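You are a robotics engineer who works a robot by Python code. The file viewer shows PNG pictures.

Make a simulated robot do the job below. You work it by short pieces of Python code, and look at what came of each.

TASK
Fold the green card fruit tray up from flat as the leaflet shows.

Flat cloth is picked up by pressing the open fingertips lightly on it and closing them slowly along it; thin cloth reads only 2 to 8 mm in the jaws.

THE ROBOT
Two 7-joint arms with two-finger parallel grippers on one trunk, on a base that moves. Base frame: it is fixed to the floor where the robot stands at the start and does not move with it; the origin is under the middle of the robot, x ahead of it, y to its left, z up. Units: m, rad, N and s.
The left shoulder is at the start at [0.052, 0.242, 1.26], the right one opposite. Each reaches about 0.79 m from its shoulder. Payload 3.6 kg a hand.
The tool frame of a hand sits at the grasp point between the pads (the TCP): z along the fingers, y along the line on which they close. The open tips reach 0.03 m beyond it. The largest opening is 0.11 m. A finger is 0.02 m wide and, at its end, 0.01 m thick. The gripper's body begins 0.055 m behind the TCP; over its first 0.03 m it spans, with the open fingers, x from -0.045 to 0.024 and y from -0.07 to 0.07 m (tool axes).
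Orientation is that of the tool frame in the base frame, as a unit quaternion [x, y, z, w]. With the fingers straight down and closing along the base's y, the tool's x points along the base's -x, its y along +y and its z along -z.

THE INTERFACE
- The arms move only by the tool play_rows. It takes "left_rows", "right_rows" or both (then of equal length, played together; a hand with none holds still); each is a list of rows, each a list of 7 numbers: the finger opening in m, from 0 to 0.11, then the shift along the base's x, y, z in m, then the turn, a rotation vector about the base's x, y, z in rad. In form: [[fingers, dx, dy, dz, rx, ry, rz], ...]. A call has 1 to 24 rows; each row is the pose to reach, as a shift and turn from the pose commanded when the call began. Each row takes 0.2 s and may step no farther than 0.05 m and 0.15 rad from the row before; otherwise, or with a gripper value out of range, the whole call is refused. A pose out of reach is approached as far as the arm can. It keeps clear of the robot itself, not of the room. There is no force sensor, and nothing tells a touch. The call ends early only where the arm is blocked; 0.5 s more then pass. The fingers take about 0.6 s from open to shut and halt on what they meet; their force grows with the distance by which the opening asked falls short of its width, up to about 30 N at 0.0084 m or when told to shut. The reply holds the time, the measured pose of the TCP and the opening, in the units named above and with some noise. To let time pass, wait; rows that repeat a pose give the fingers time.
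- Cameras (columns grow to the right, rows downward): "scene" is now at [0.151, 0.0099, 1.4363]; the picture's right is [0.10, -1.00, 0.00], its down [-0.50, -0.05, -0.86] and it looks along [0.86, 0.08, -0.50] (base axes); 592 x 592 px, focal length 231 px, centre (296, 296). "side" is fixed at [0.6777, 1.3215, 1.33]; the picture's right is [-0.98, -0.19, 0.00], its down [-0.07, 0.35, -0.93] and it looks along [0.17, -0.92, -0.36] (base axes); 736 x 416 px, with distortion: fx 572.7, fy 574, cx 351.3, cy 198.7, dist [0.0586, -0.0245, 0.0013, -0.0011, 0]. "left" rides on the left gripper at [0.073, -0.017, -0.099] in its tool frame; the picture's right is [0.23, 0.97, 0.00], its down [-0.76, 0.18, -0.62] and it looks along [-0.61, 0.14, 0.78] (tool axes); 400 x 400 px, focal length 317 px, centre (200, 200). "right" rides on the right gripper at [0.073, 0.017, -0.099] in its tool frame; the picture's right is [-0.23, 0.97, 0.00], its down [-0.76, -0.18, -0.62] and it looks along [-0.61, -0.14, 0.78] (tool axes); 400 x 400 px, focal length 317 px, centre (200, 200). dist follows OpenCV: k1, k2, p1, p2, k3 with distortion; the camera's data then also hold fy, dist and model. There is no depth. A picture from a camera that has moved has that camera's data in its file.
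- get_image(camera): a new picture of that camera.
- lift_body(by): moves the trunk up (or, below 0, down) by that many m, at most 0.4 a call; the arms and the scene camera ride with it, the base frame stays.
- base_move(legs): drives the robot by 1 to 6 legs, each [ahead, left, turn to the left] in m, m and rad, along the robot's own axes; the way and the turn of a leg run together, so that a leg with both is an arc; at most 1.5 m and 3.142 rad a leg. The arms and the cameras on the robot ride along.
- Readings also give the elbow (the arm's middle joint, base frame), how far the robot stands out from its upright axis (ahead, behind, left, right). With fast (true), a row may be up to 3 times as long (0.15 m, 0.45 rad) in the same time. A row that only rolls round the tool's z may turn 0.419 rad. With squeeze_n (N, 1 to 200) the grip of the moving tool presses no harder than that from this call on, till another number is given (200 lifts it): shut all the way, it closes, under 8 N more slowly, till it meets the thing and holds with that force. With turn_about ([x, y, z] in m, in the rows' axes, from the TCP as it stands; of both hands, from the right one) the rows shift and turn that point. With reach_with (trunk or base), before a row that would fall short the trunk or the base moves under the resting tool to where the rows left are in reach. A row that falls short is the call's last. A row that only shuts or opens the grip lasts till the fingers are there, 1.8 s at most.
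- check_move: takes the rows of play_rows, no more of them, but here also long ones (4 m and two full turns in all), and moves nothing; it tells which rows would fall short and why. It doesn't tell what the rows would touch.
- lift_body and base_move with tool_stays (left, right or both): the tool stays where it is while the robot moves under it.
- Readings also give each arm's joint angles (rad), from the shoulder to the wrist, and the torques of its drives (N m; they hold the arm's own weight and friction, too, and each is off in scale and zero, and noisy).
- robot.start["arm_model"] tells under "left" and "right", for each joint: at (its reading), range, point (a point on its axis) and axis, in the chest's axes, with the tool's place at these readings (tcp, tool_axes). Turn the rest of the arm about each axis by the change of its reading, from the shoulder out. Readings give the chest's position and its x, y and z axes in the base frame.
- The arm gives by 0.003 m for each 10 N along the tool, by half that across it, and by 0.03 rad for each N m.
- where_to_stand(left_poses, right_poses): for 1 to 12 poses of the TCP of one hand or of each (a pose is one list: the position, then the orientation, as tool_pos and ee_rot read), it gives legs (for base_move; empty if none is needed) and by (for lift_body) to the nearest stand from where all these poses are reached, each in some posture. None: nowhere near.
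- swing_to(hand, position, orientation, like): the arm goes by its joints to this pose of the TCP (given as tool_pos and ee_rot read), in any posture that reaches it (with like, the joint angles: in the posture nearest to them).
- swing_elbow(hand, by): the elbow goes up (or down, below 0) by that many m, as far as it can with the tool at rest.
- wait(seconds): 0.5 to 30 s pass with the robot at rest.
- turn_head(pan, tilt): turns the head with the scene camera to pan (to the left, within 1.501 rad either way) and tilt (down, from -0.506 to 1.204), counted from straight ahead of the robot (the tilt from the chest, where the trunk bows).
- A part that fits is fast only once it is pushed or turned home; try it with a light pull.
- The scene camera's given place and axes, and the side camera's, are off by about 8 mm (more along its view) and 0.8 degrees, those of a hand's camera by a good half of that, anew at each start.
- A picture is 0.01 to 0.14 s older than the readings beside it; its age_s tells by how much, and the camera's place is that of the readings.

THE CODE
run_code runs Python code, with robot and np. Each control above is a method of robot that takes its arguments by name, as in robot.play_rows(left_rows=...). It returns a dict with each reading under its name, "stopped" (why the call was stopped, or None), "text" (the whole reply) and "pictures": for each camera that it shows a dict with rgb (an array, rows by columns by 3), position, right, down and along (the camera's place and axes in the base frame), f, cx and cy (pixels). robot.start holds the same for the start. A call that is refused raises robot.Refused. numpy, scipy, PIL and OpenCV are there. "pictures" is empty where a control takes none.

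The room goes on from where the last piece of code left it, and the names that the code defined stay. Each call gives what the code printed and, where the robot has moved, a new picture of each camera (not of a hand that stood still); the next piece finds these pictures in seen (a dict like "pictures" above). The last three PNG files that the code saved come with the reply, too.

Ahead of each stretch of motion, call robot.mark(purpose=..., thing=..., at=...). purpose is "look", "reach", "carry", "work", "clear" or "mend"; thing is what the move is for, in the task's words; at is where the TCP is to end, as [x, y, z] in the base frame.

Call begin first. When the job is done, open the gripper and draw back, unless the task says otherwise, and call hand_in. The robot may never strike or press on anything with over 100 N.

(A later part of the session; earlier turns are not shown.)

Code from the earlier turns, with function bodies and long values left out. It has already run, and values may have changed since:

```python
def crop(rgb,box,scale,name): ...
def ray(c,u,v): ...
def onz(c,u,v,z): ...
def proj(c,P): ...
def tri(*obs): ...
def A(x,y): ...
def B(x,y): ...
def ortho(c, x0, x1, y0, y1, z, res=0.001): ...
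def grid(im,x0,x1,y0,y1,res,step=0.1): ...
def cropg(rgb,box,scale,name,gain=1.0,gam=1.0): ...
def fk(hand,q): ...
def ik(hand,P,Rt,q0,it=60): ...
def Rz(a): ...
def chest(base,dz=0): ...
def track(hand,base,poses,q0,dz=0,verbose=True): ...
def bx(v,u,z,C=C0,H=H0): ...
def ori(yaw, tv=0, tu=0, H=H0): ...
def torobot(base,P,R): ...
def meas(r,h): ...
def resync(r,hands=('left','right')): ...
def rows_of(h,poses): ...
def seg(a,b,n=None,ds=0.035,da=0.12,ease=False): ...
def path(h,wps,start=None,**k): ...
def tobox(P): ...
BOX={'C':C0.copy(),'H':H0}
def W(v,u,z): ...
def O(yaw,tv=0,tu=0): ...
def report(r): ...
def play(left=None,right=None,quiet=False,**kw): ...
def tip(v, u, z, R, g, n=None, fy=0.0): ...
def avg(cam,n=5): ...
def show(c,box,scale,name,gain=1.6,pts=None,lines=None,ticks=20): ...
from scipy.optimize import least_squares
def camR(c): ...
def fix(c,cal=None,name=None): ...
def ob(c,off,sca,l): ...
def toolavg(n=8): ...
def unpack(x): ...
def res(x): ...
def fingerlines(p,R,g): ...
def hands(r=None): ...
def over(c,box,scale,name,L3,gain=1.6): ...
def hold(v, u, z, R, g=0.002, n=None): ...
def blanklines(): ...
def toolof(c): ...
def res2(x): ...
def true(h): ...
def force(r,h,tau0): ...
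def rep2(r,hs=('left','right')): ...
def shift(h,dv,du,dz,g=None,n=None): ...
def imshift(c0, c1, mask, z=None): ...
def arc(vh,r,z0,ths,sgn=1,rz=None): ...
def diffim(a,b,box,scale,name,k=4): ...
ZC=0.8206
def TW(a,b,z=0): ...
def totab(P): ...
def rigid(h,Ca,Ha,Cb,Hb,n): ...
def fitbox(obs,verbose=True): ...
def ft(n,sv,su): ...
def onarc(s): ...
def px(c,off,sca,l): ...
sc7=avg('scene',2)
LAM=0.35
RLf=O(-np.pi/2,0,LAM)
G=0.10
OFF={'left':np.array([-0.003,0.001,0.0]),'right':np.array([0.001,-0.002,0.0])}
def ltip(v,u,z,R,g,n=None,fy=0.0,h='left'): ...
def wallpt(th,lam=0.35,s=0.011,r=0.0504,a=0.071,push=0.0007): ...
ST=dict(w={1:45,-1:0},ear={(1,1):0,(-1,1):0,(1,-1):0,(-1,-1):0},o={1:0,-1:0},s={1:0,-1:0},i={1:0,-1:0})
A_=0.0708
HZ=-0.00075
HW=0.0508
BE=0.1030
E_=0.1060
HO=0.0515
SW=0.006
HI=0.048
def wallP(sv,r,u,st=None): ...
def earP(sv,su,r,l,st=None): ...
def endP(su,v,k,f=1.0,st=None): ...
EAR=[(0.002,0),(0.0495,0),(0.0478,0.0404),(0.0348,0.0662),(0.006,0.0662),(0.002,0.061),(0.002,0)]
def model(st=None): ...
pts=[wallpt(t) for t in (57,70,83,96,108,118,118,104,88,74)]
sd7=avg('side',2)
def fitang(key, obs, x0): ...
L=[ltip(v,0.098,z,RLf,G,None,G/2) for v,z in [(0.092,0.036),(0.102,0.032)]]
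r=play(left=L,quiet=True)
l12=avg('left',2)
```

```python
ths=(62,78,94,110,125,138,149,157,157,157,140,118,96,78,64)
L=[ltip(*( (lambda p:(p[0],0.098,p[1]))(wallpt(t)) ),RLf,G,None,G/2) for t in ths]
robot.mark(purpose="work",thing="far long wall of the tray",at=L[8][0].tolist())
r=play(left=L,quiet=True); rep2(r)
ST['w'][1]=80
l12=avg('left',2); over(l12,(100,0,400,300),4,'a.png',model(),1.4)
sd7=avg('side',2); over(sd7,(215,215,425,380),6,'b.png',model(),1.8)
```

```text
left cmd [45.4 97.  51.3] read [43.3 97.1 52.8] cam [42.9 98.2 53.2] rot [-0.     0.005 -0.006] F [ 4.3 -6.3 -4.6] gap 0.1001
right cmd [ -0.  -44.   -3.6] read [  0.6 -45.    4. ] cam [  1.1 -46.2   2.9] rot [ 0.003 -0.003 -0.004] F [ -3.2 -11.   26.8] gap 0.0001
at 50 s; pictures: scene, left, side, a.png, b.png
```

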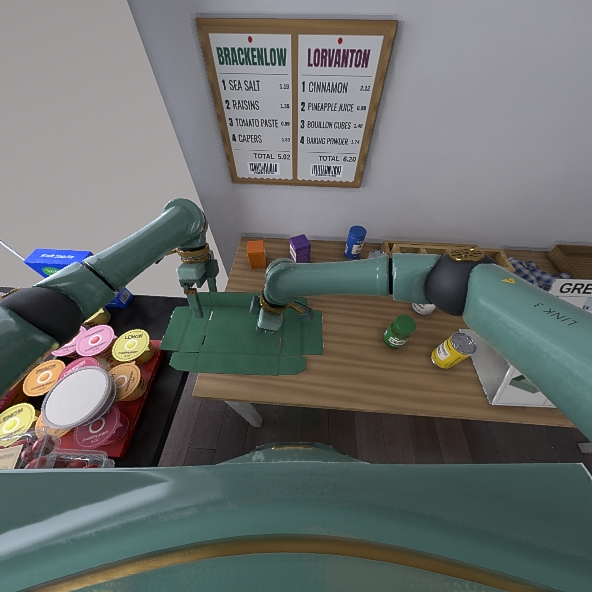

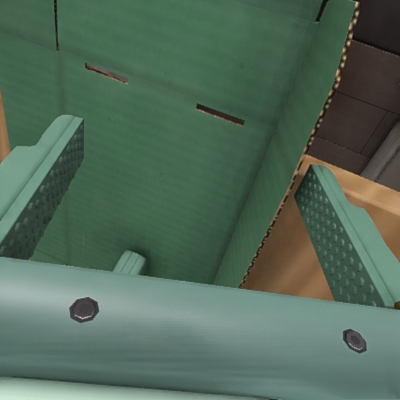

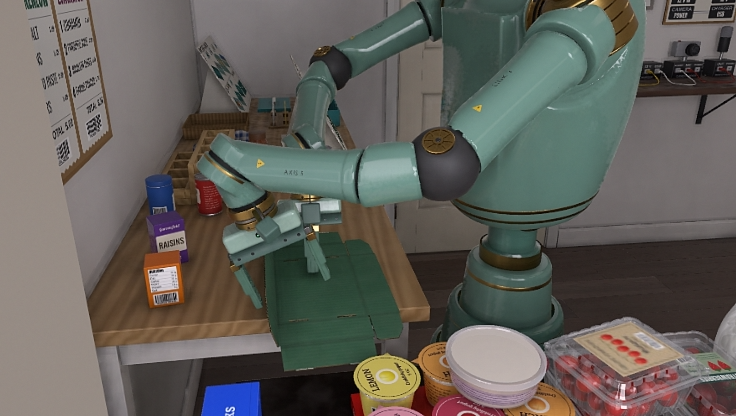

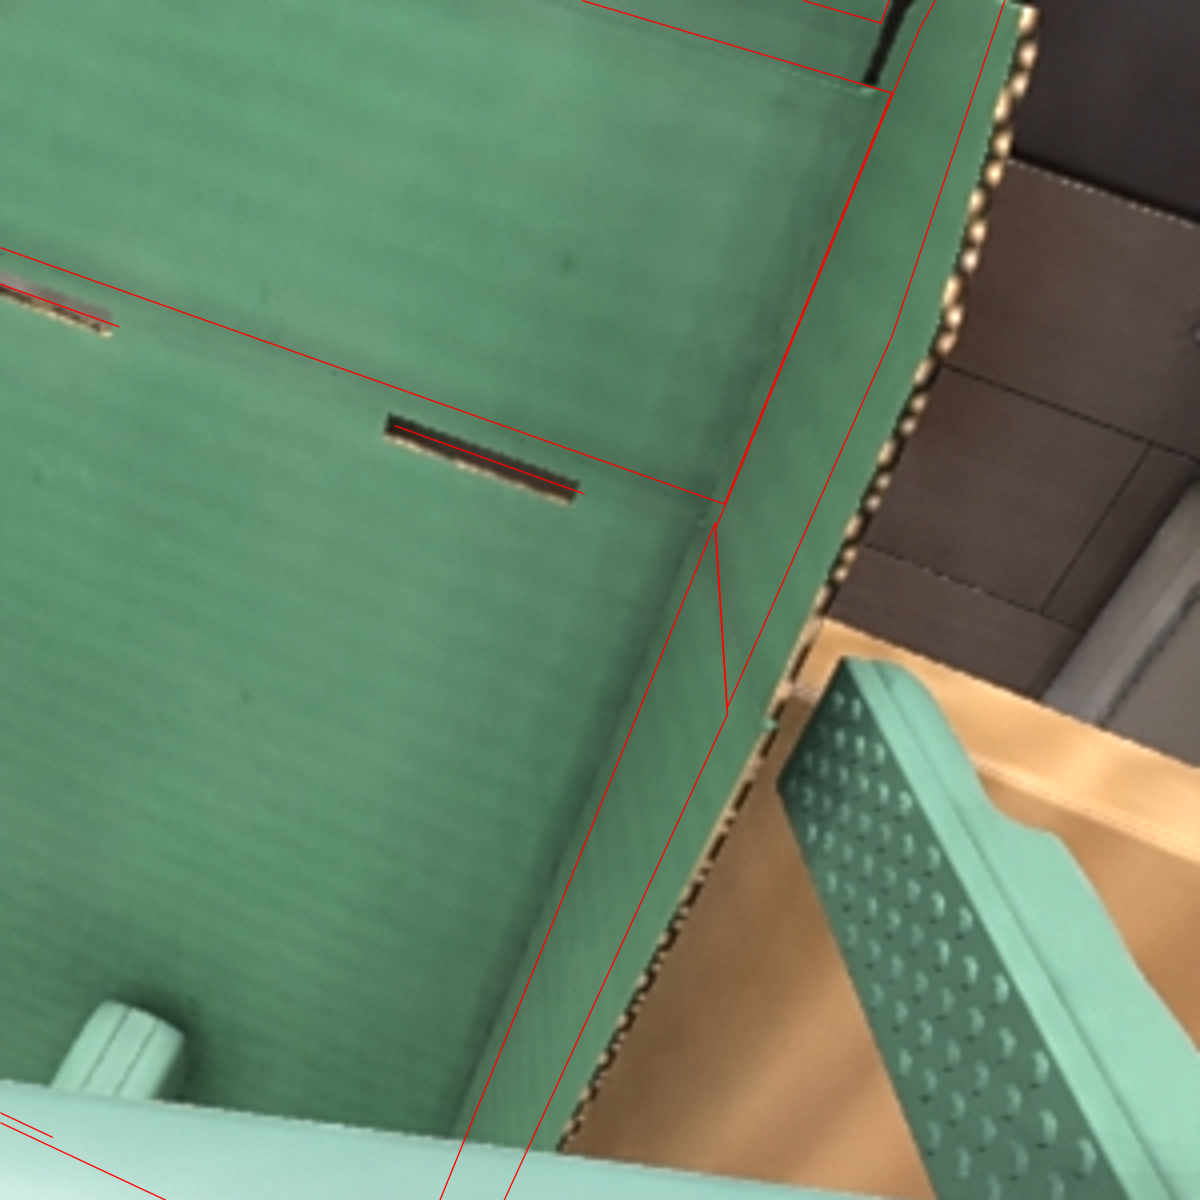

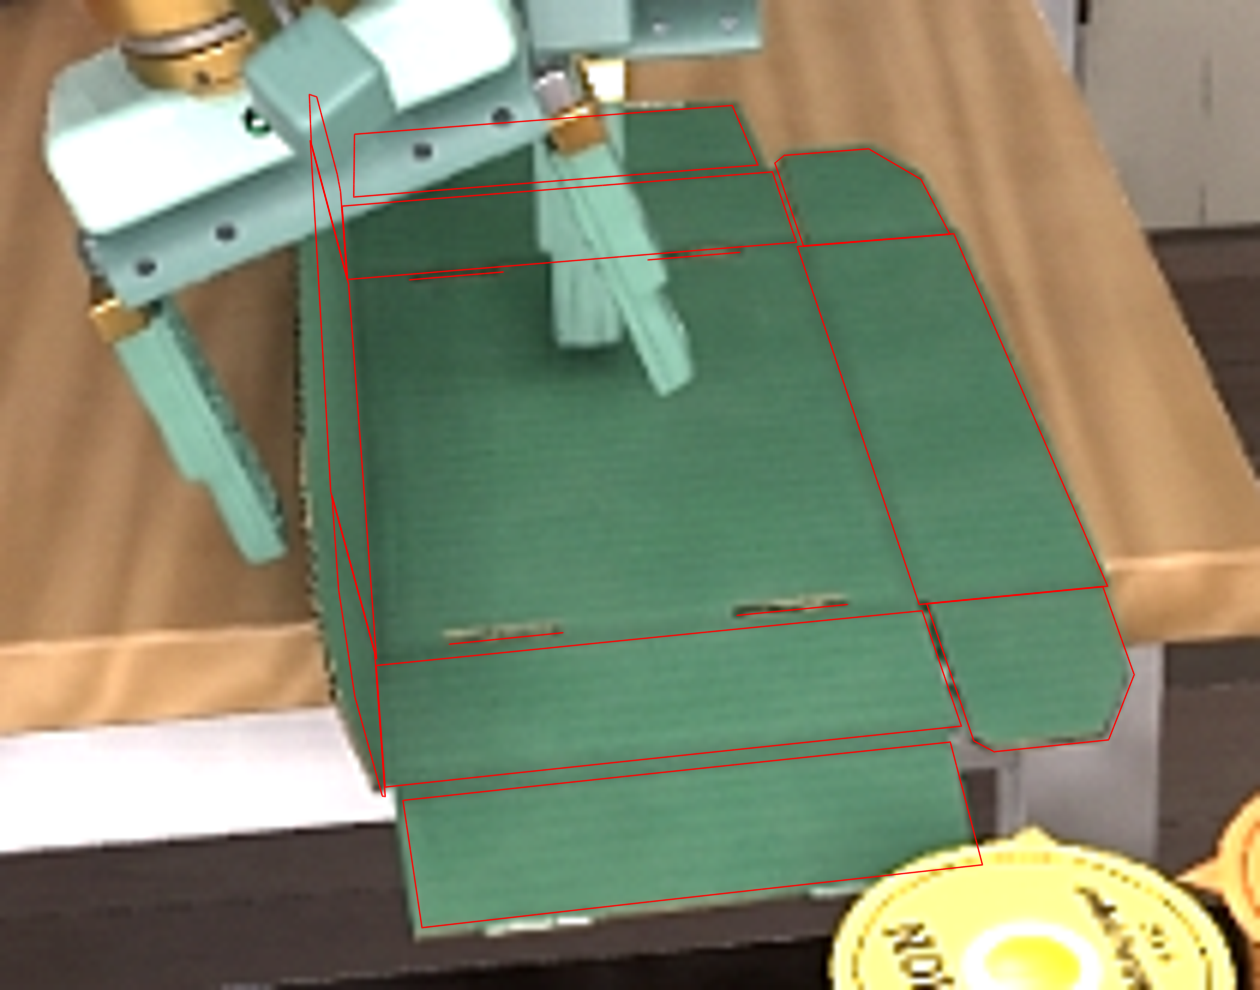

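```python
fitang([('w',1)],[(l12,lambda st:wallP(1,HW,BE,st),100+772/4,725/4)],[75])
for uv in [(160+237/6,240+800/6),(160+195/6,240+935/6),(160+386/6,240+310/6)]: P=onz(fix(sc7),*uv,ZC-0.0016); print(totab(P),tobox(P))
RLn=O(-np.pi/2,0,-LAM)
L=path('left',[ltip(0.098,0.100,0.064,O(-np.pi/2,0,0.27),G,1,G/2),ltip(0.0,0.104,0.068,O(-np.pi/2,0,0.03),G,2),ltip(-0.115,0.108,0.04,O(-np.pi/2,0,-0.24),G,3,-G/2),ltip(-0.131,0.108,0.010,RLn,G,2,-G/2)])
print(robot.check_move(left_rows=rows_of('left',L))['text'][:400])
robot.mark(purpose="reach",thing="near long wall of the tray",at=L[-1][0].tolist())
r=play(left=L,quiet=True); rep2(r)
l12=avg('left',2); over(l12,(0,0,400,300),3.5,'a.png',model()+[[TW(0,0.003,-0.0016),TW(0.5,0.003,-0.0016)]],1.4)
sc8=avg('scene',2); over(sc8,(150,250,350,400),7,'b.png',model(),1.4)
```

```text
[('w', 1)] [74.3] [-0.   0.1]
[ 0.0512 -0.0028 -0.0016] [-0.1232  0.0881 -0.0016]
[-0.0004 -0.0029 -0.0016] [-0.1747  0.0902 -0.0016]
[ 0.2987 -0.0005 -0.0016] [ 0.1242  0.0798 -0.0016]
every row is in reach
left cmd [-81.  107.   27.1] read [-82.5 106.7  26.9] cam [-83.6 108.5  26.6] rot [-0.001 -0.001 -0.006] F [ 21.7 -15.2 -11.1] gap 0.1001
right cmd [ -0.  -44.   -3.6] read [  0.7 -44.9   4. ] cam [  1.1 -46.1   2.9] rot [ 0.003 -0.004 -0.005] F [-1.2 -7.4 24.1] gap 0.0001
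at 52 s; pictures: scene, left, side, a.png, b.png
```

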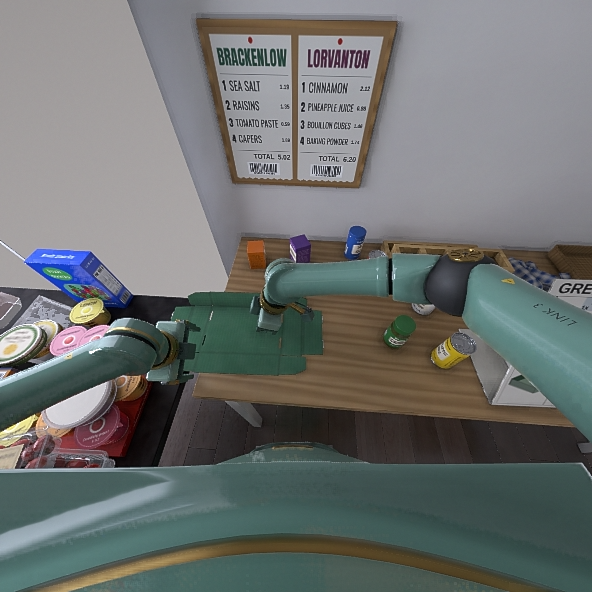

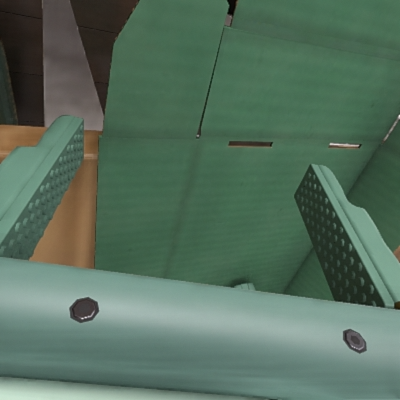

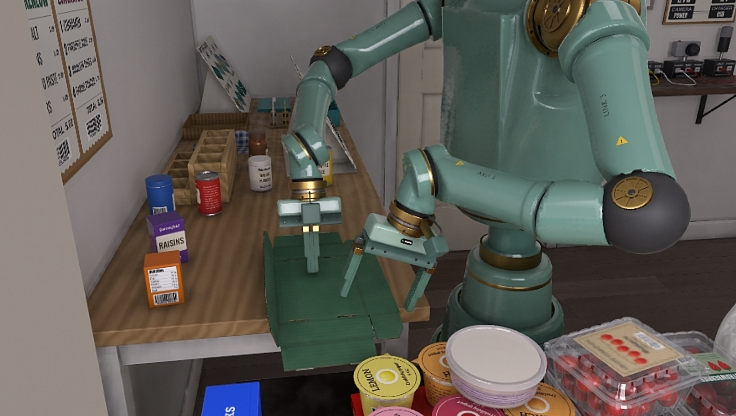

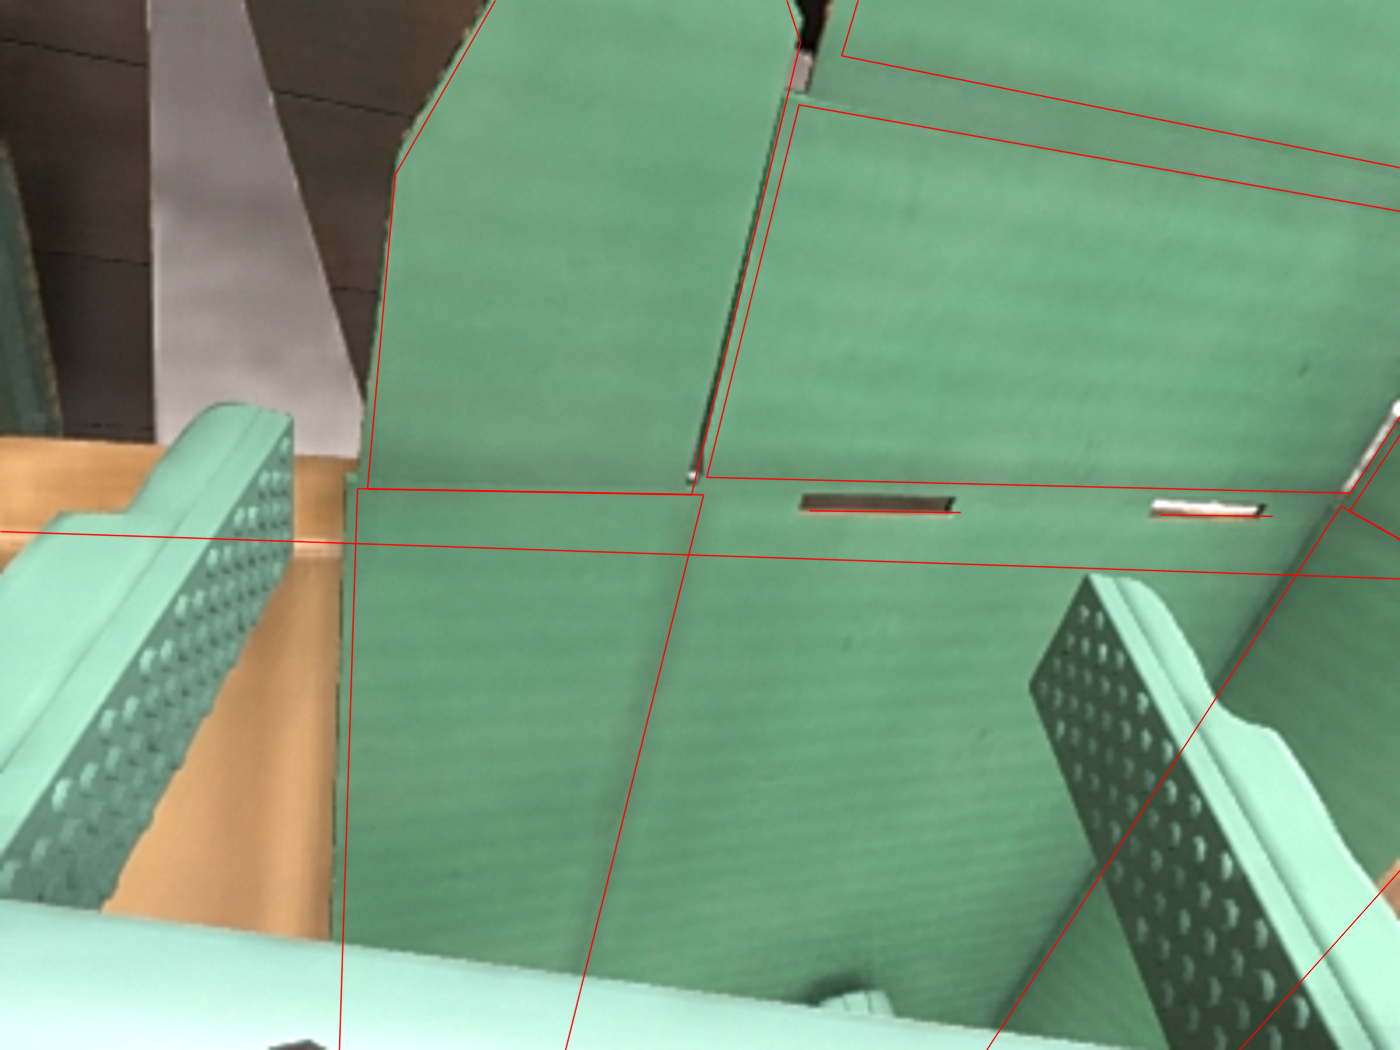

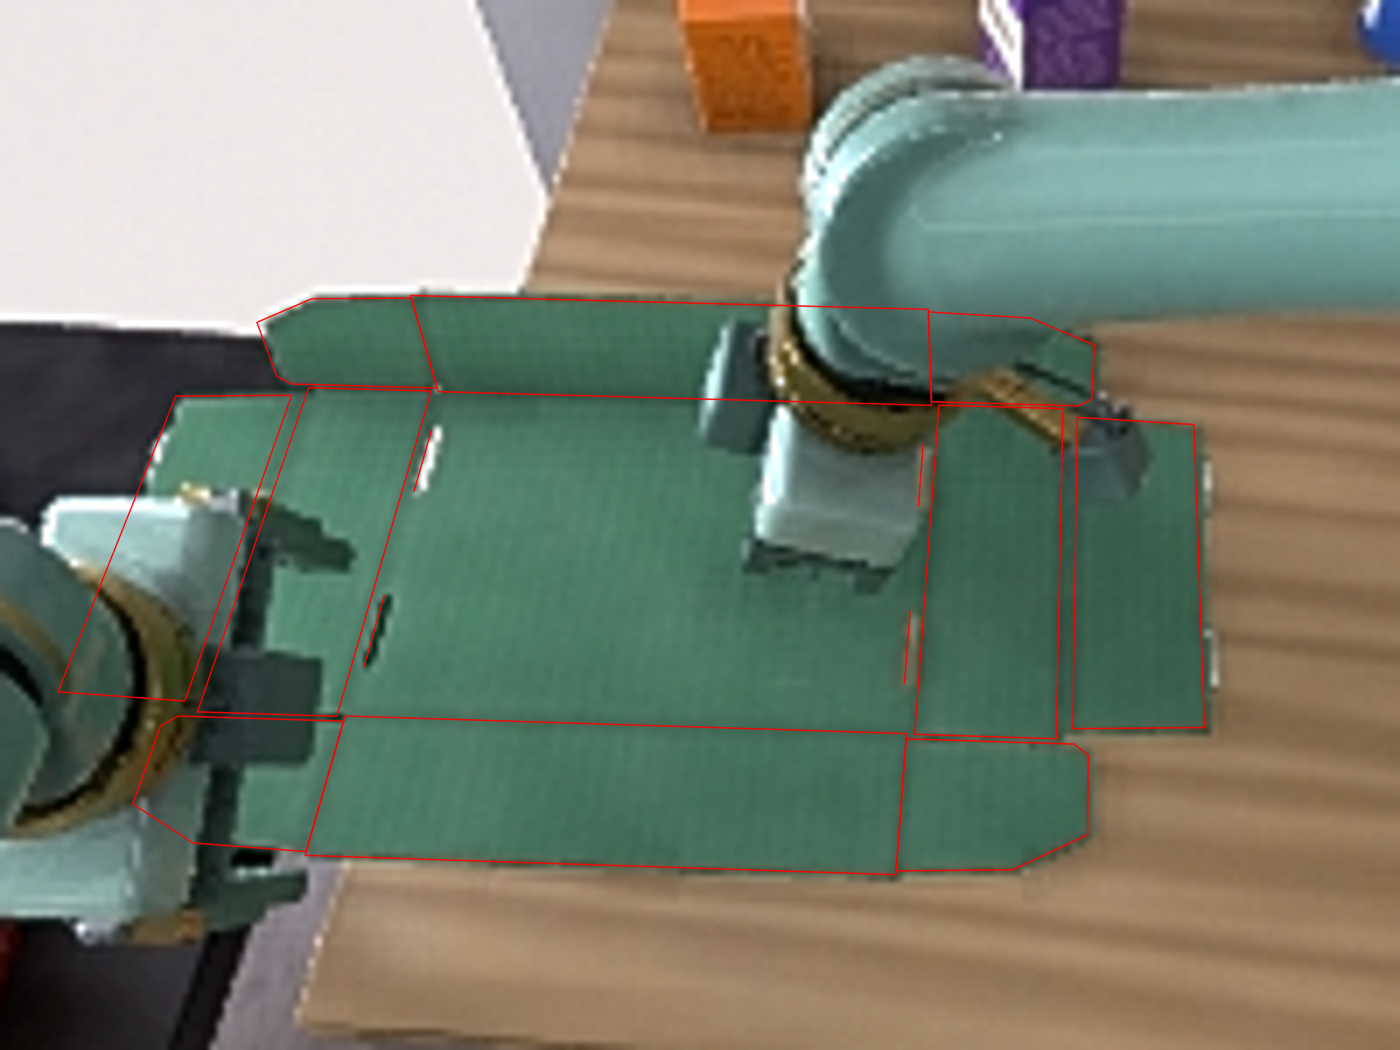

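```python
OFF['left']=np.array([-0.002,0.0005,0.0])
def nearp(t,**k):
    v,z=wallpt(t,a=0.0715,**k); return ltip(-v,0.1065,z,RLn,G,None,-G/2)
L=path('left',[ltip(-0.128,0.107,-0.012,RLn,G,2,-G/2)])+[nearp(0,push=-0.002),nearp(0)]+[nearp(t) for t in (4,10,18,27,37,48,60,74,90,106,122,137,150,159,162,162,145,122,98,78,62)]
robot.mark(purpose="work",thing="near long wall of the tray",at=L[-7][0].tolist())
r=play(left=L[:10],quiet=True); rep2(r)
L_rest=L[10:]
```

```text
left cmd [-52.4 106.   43.3] read [-54.7 106.3  43. ] cam [-56.  108.2  42.7] rot [ 0.003  0.003 -0.008] F [ 15.3 -12.7  -8.6] gap 0.1009
right cmd [ -0.  -44.   -3.6] read [  2.8 -44.9   3.8] cam [  2.6 -45.2   3. ] rot [ 0.002 -0.008 -0.005] F [ 0.2 -6.9 25.1] gap 0.0001
at 55 s; pictures: scene, left, side
```

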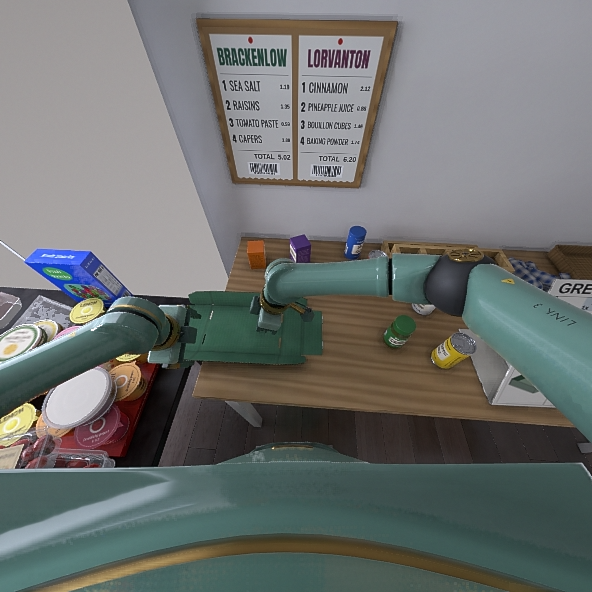

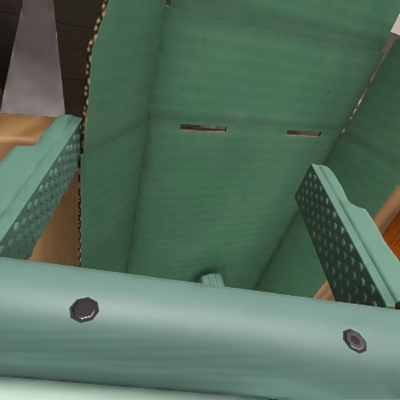

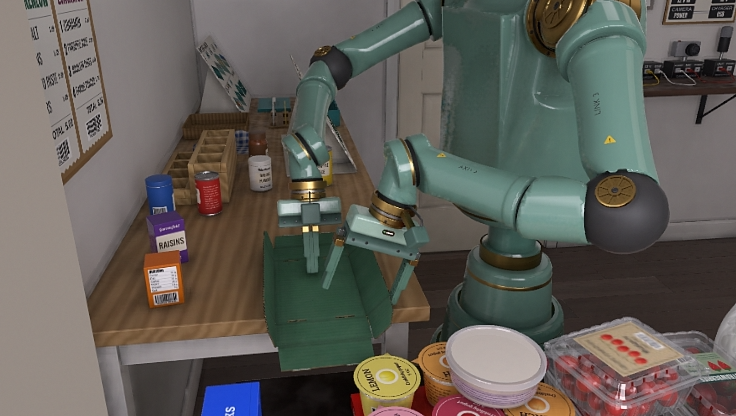

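```python
l13=avg('left',2); sc8=avg('scene',2); sd8=avg('side',2)
ST['w'][-1]=48
over(l13,(0,0,400,300),3.5,'a.png',model(),1.4)
over(sd8,(215,215,425,380),6,'b.png',model(),1.8)
over(sc8,(150,250,350,400),7,'c.png',model(),1.4)
```

```text
at 55 s; pictures: a.png, b.png, c.png
```

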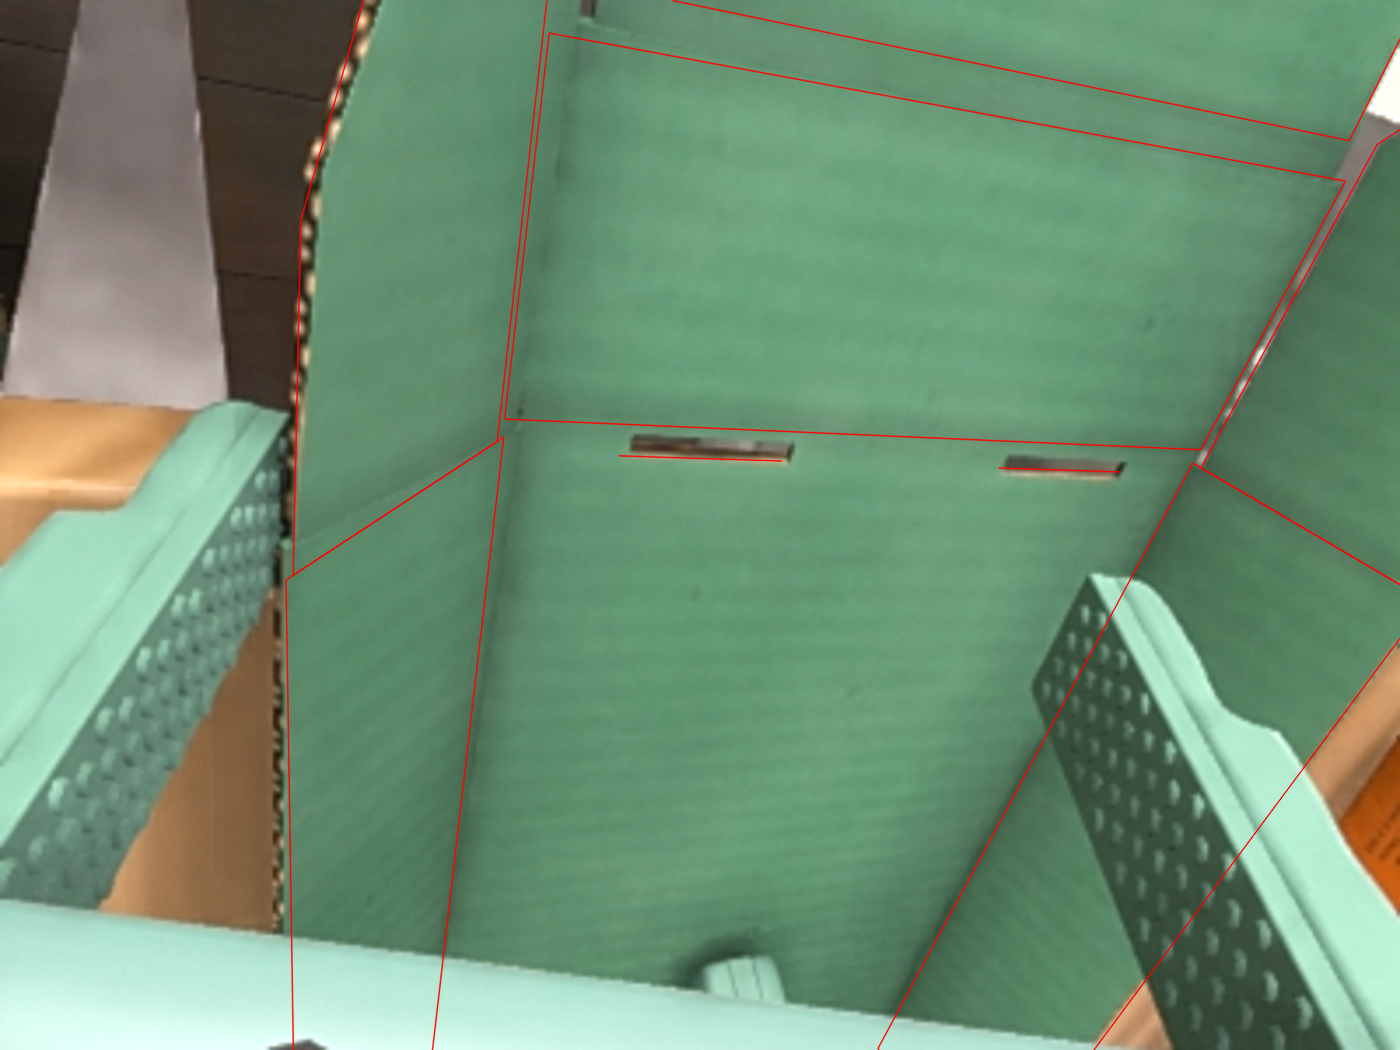

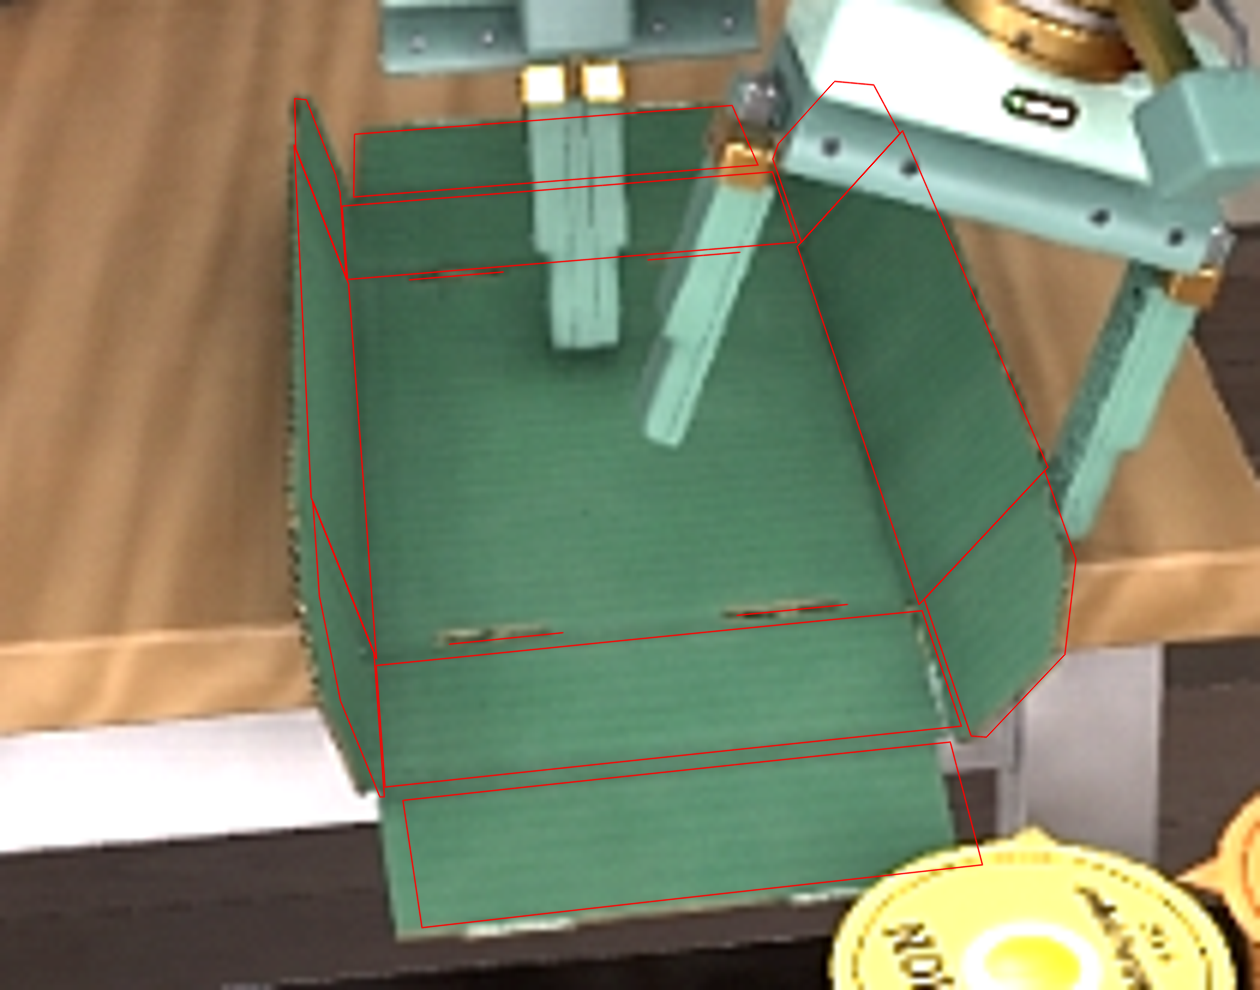

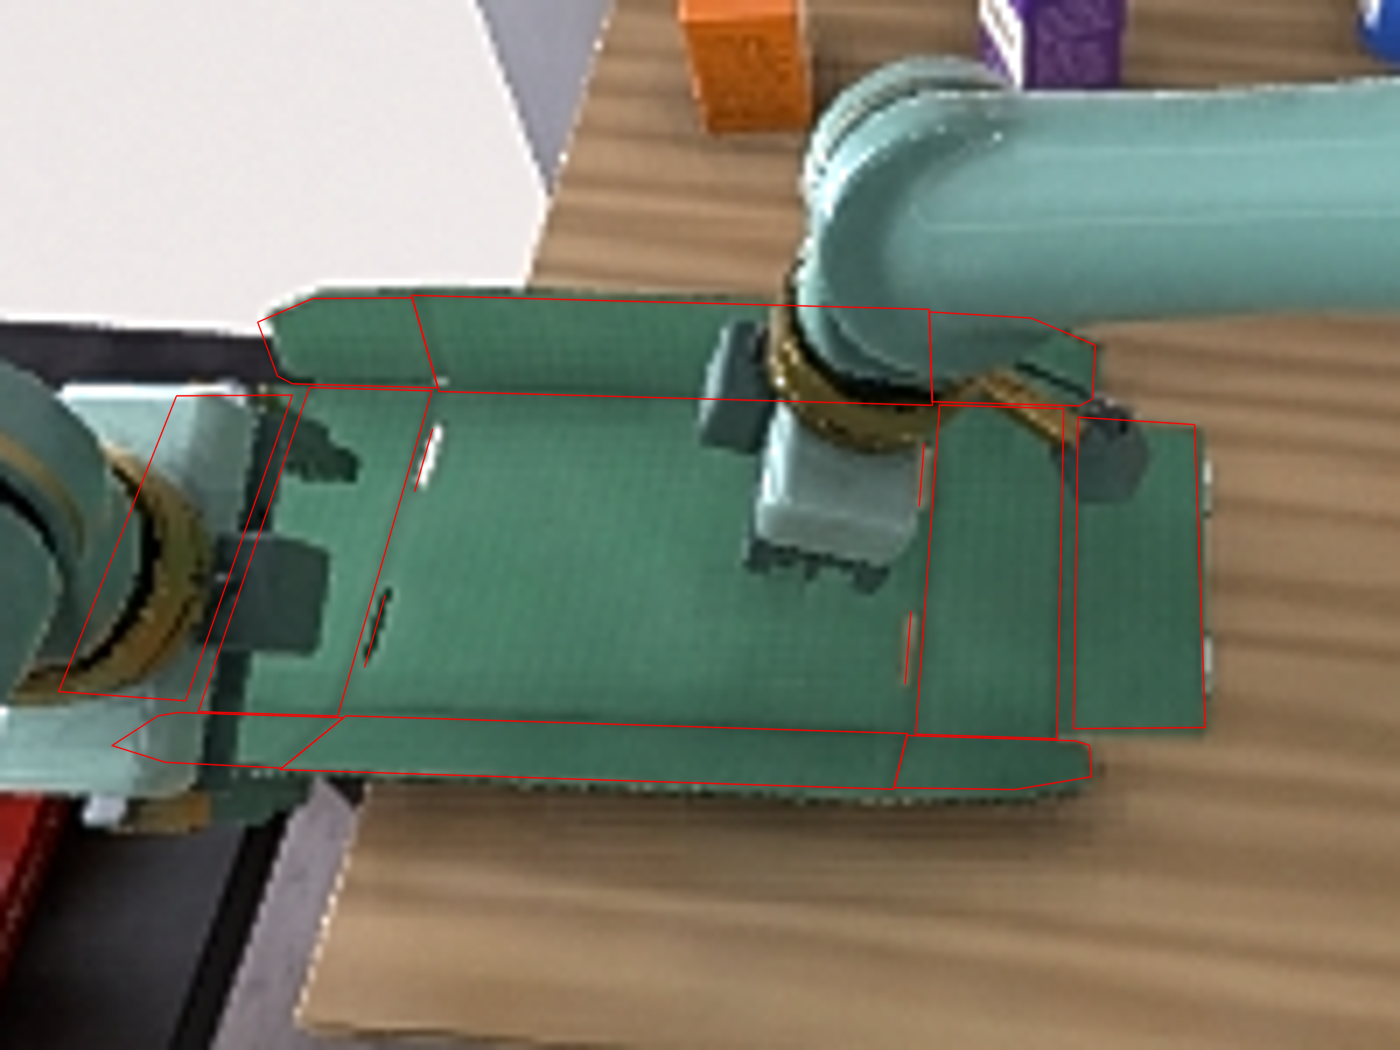

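```python
BOX.update(C=W(0.0006,0,0),H=BOX['H']-0.012)
RLn=O(-np.pi/2,0,-LAM)
def nearp(t,u,**k):
    v,z=wallpt(t,a=0.071,s=0.012,**k); return ltip(-v,u,z,RLn,G,None,-G/2)
L=[nearp(t,u) for t,u in [(53,0.102),(63,0.098),(76,0.096),(91,0.096),(107,0.096),(123,0.096),(138,0.096),(151,0.096),(160,0.096),(163,0.096),(163,0.096),(146,0.096),(122,0.096),(98,0.096),(78,0.096),(62,0.096)]]
robot.mark(purpose="work",thing="near long wall of the tray",at=L[9][0].tolist())
r=play(left=L,quiet=True); rep2(r)
ST['w'][-1]=76
l13=avg('left',2); sc8=avg('scene',2); sd8=avg('side',2)
over(l13,(0,0,400,300),3.5,'a.png',model(),1.4)
over(sd8,(215,215,425,380),6,'b.png',model(),1.8)
over(sc8,(150,250,350,400),7,'c.png',model(),1.4)
```

```text
left cmd [-41.6  95.5  49.5] read [-42.7  94.7  50. ] cam [-44.7  96.5  49.2] rot [ 0.003  0.    -0.004] F [ 19.7 -13.2  -7.8] gap 0.1004
right cmd [ -0.1 -44.   -3.6] read [  2.9 -44.9   3.8] cam [  2.7 -45.3   3.1] rot [ 0.003 -0.008 -0.004] F [ 0.2 -7.2 24.8] gap 0.0001
at 58 s; pictures: scene, left, side, a.png, b.png, c.png
```

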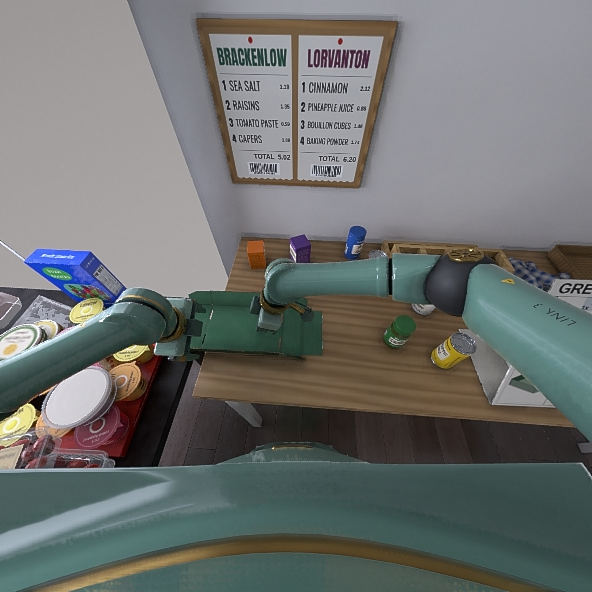

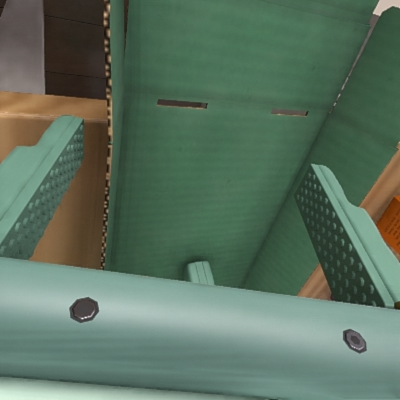

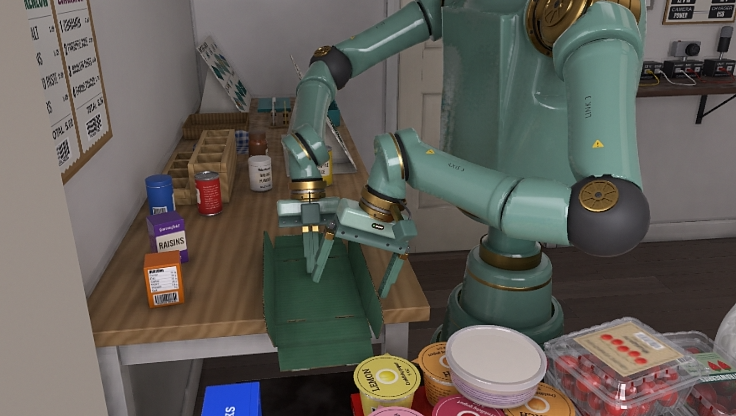

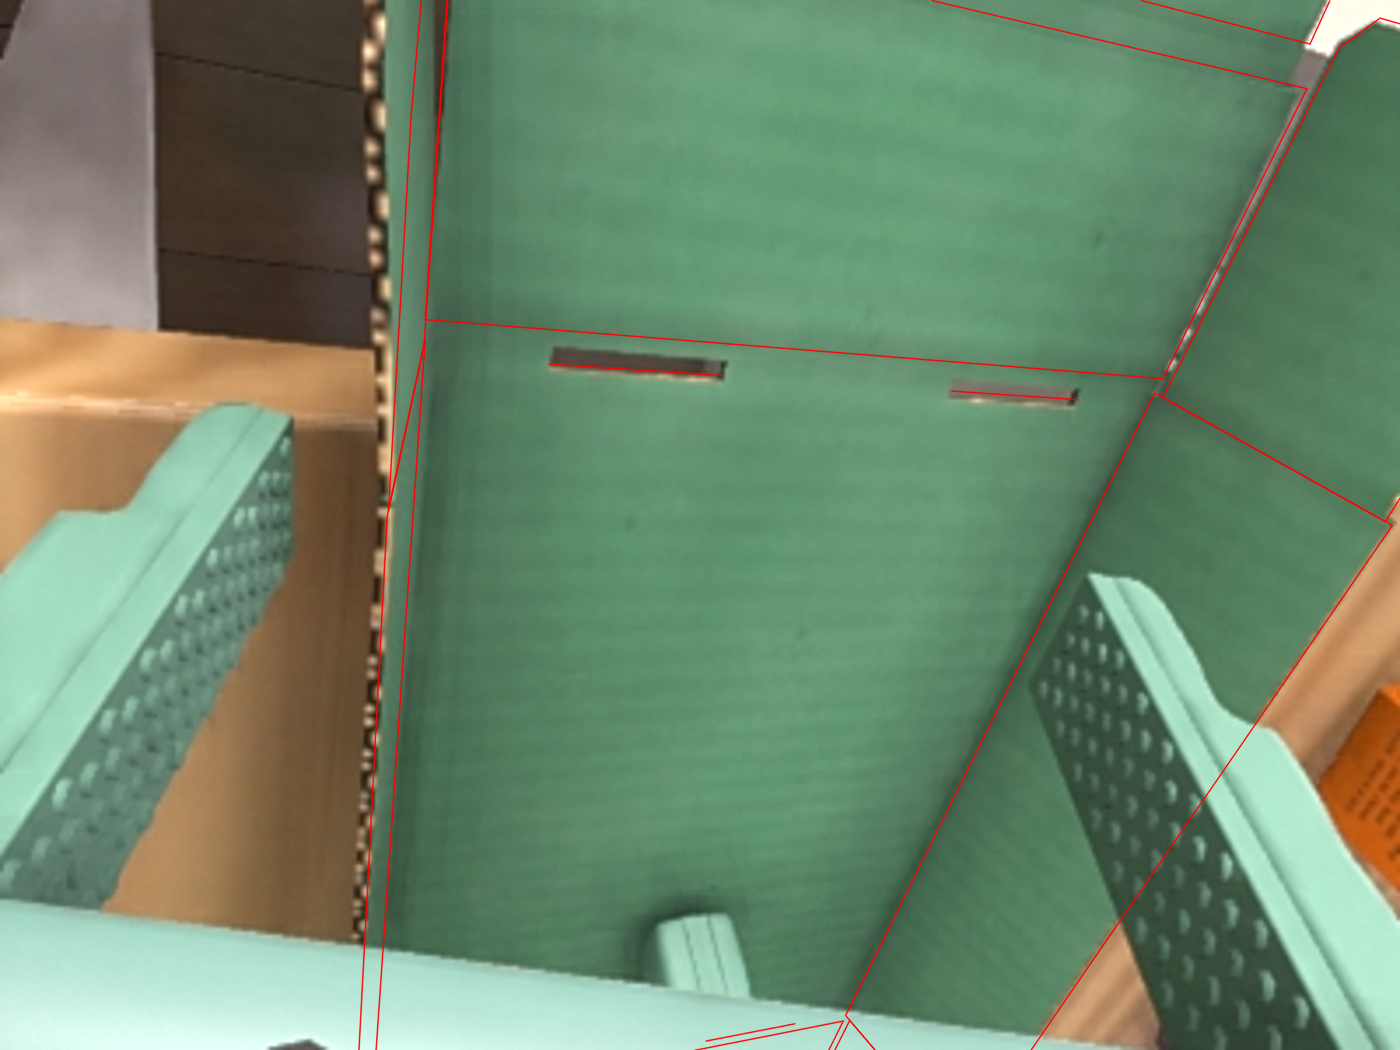

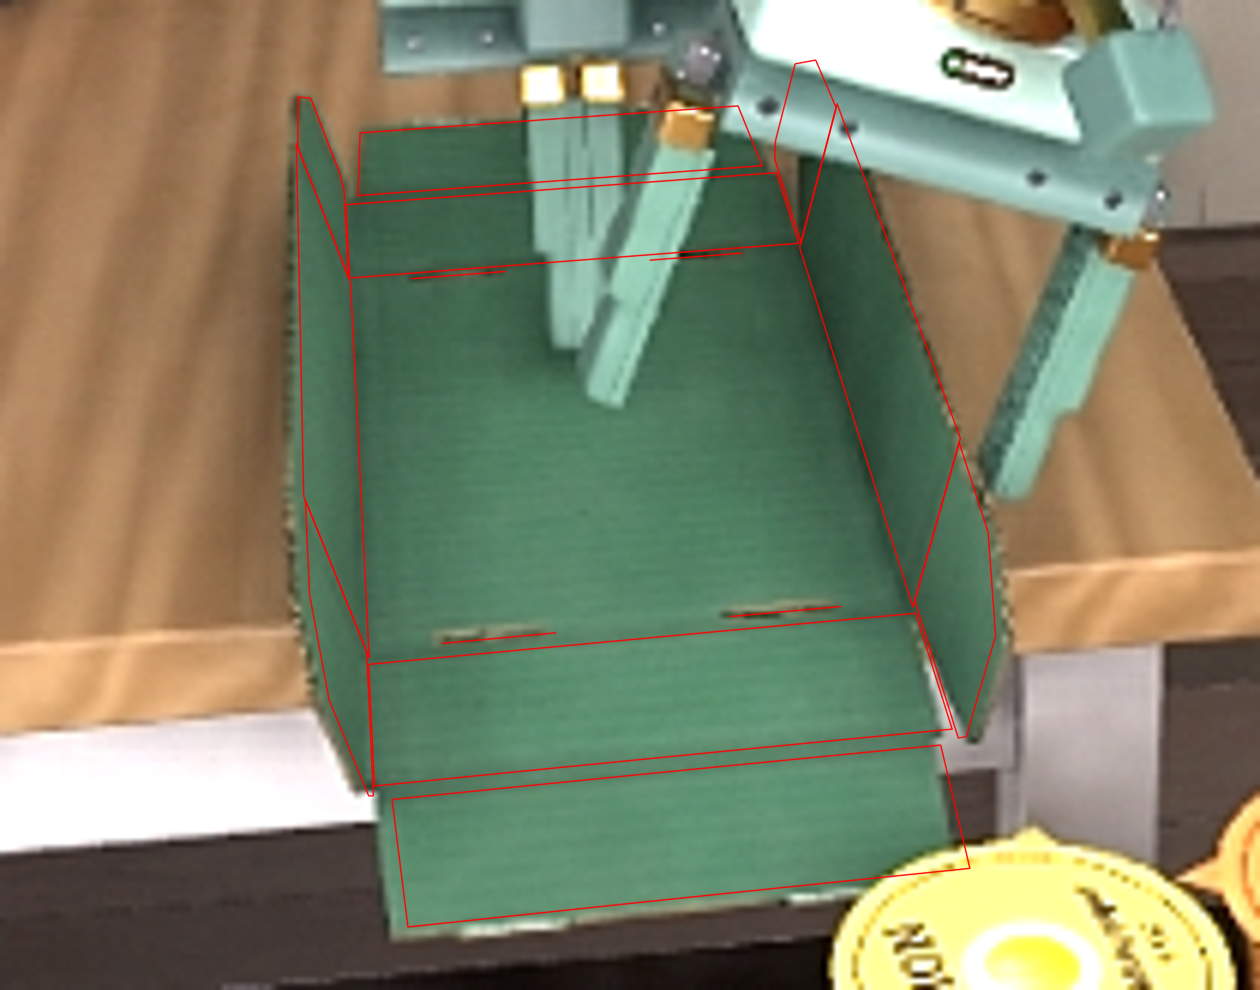

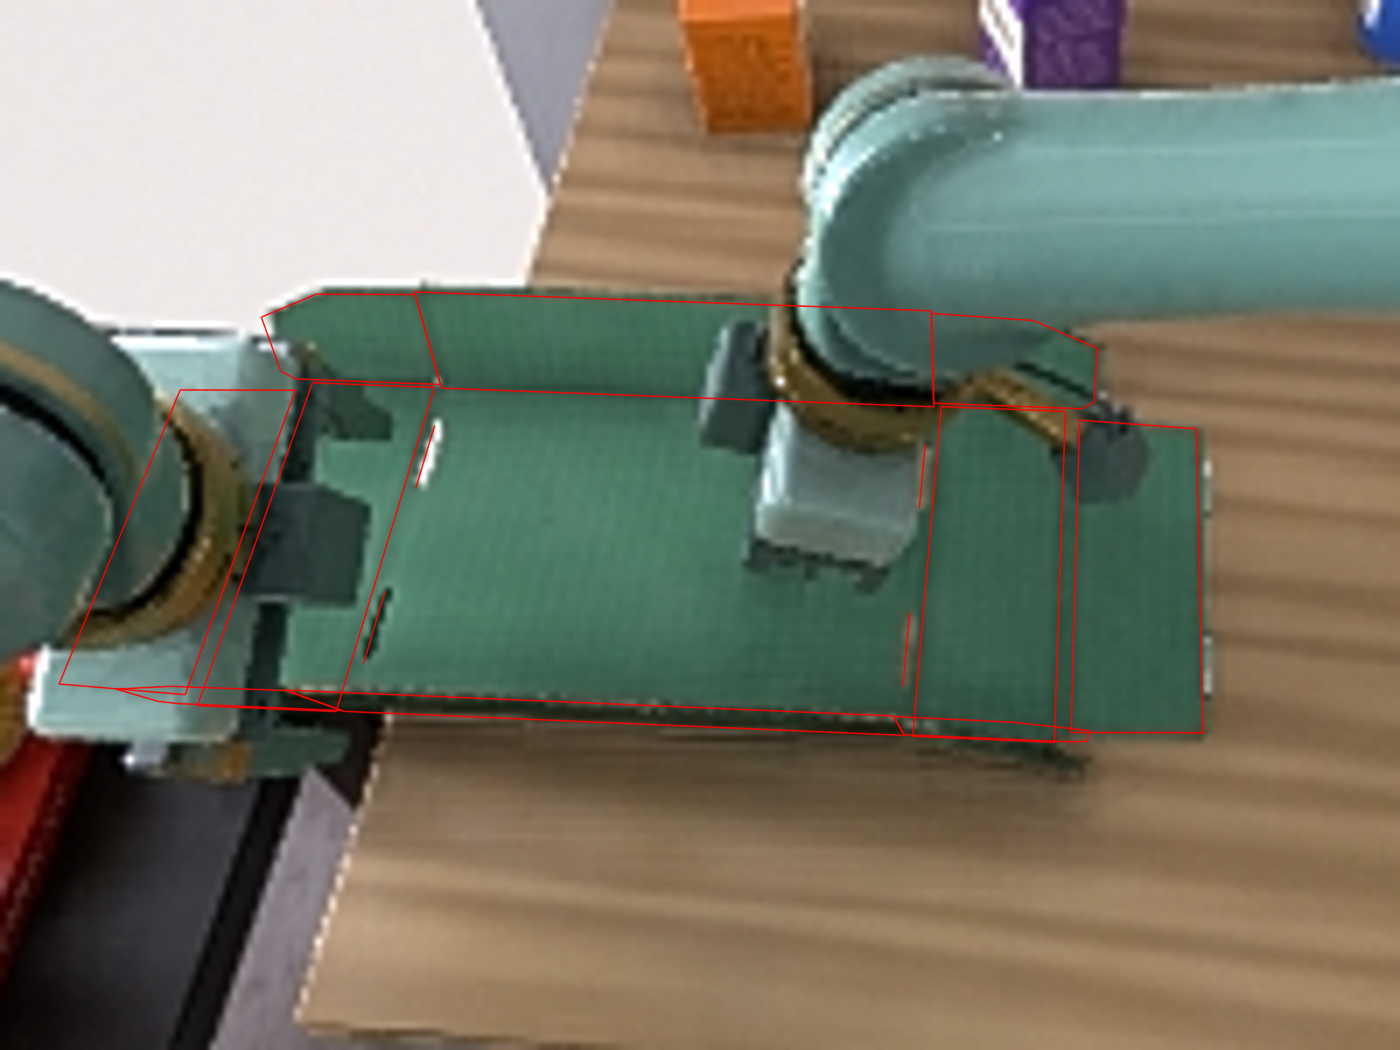

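```python
RV=O(-np.pi/2)
def earpath(sv,su,h,R,vfin=0.0565,z=0.012):
    out=[]
    for psi in (-12,10,35,60,85,108,128,145):
        t=np.radians(psi); out.append((0.076-0.045*np.sin(t),0.103+0.045*np.cos(t)))
    out+=[(vfin,0.061)]*2
    for psi in (135,105,75,50):
        t=np.radians(psi); out.append((0.076-0.045*np.sin(t),0.103+0.045*np.cos(t)))
    return [ltip(sv*v,su*u,z,R,0.0,None,0,h) for v,u in out]
L=path('left',[ltip(-0.097,0.112,0.057,O(-np.pi/2,0,-0.25),0.08,1,-0.04),ltip(-0.090,0.140,0.062,O(-np.pi/2,0,-0.05),0.02,2),ltip(-0.106,0.149,0.058,RV,0.0,2),ltip(-0.106,0.149,0.012,RV,0.0,2)])
E=earpath(-1,1,'left',RV)
print(robot.check_move(left_rows=rows_of('left',L+E))['text'][:400])
robot.mark(purpose="reach",thing="near left ear of the tray",at=L[-1][0].tolist())
r=play(left=L,quiet=True); rep2(r,('left',))
if r['stopped'] is None and r['left_finger_gap']<0.003:
    robot.mark(purpose="work",thing="near left ear of the tray",at=E[9][0].tolist())
    r=play(left=E,quiet=True); rep2(r)
ST['ear'][(-1,1)]=82; ST['ear'][(-1,-1)]=-11; ST['o'][1]=-3
l13=avg('left',2); sc8=avg('scene',2); sd8=avg('side',2)
over(l13,(0,0,400,300),3.5,'a.png',model(),1.4)
over(sd8,(215,215,425,380),6,'b.png',model(),1.8)
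```

```text
every row is in reach
left cmd [-104.   148.5   12. ] read [-106.7  148.9   12.9] cam [-108.   149.2   12.6] rot [-0.002  0.005 -0.009] F [ 18.1 -14.8 -10.8] gap 0.0
left cmd [-39.5 131.4  12. ] read [-41.7 132.   12.2] cam [-43.1 132.2  11. ] rot [ 0.     0.005 -0.006] F [ 13.4 -10.6  -7.3] gap 0.0
right cmd [ -0.1 -44.   -3.6] read [  2.9 -44.9   3.8] cam [  2.6 -45.2   3. ] rot [ 0.003 -0.008 -0.004] F [-0.5 -8.6 27.8] gap 0.0001
at 63 s; pictures: scene, left, side, a.png, b.png
```

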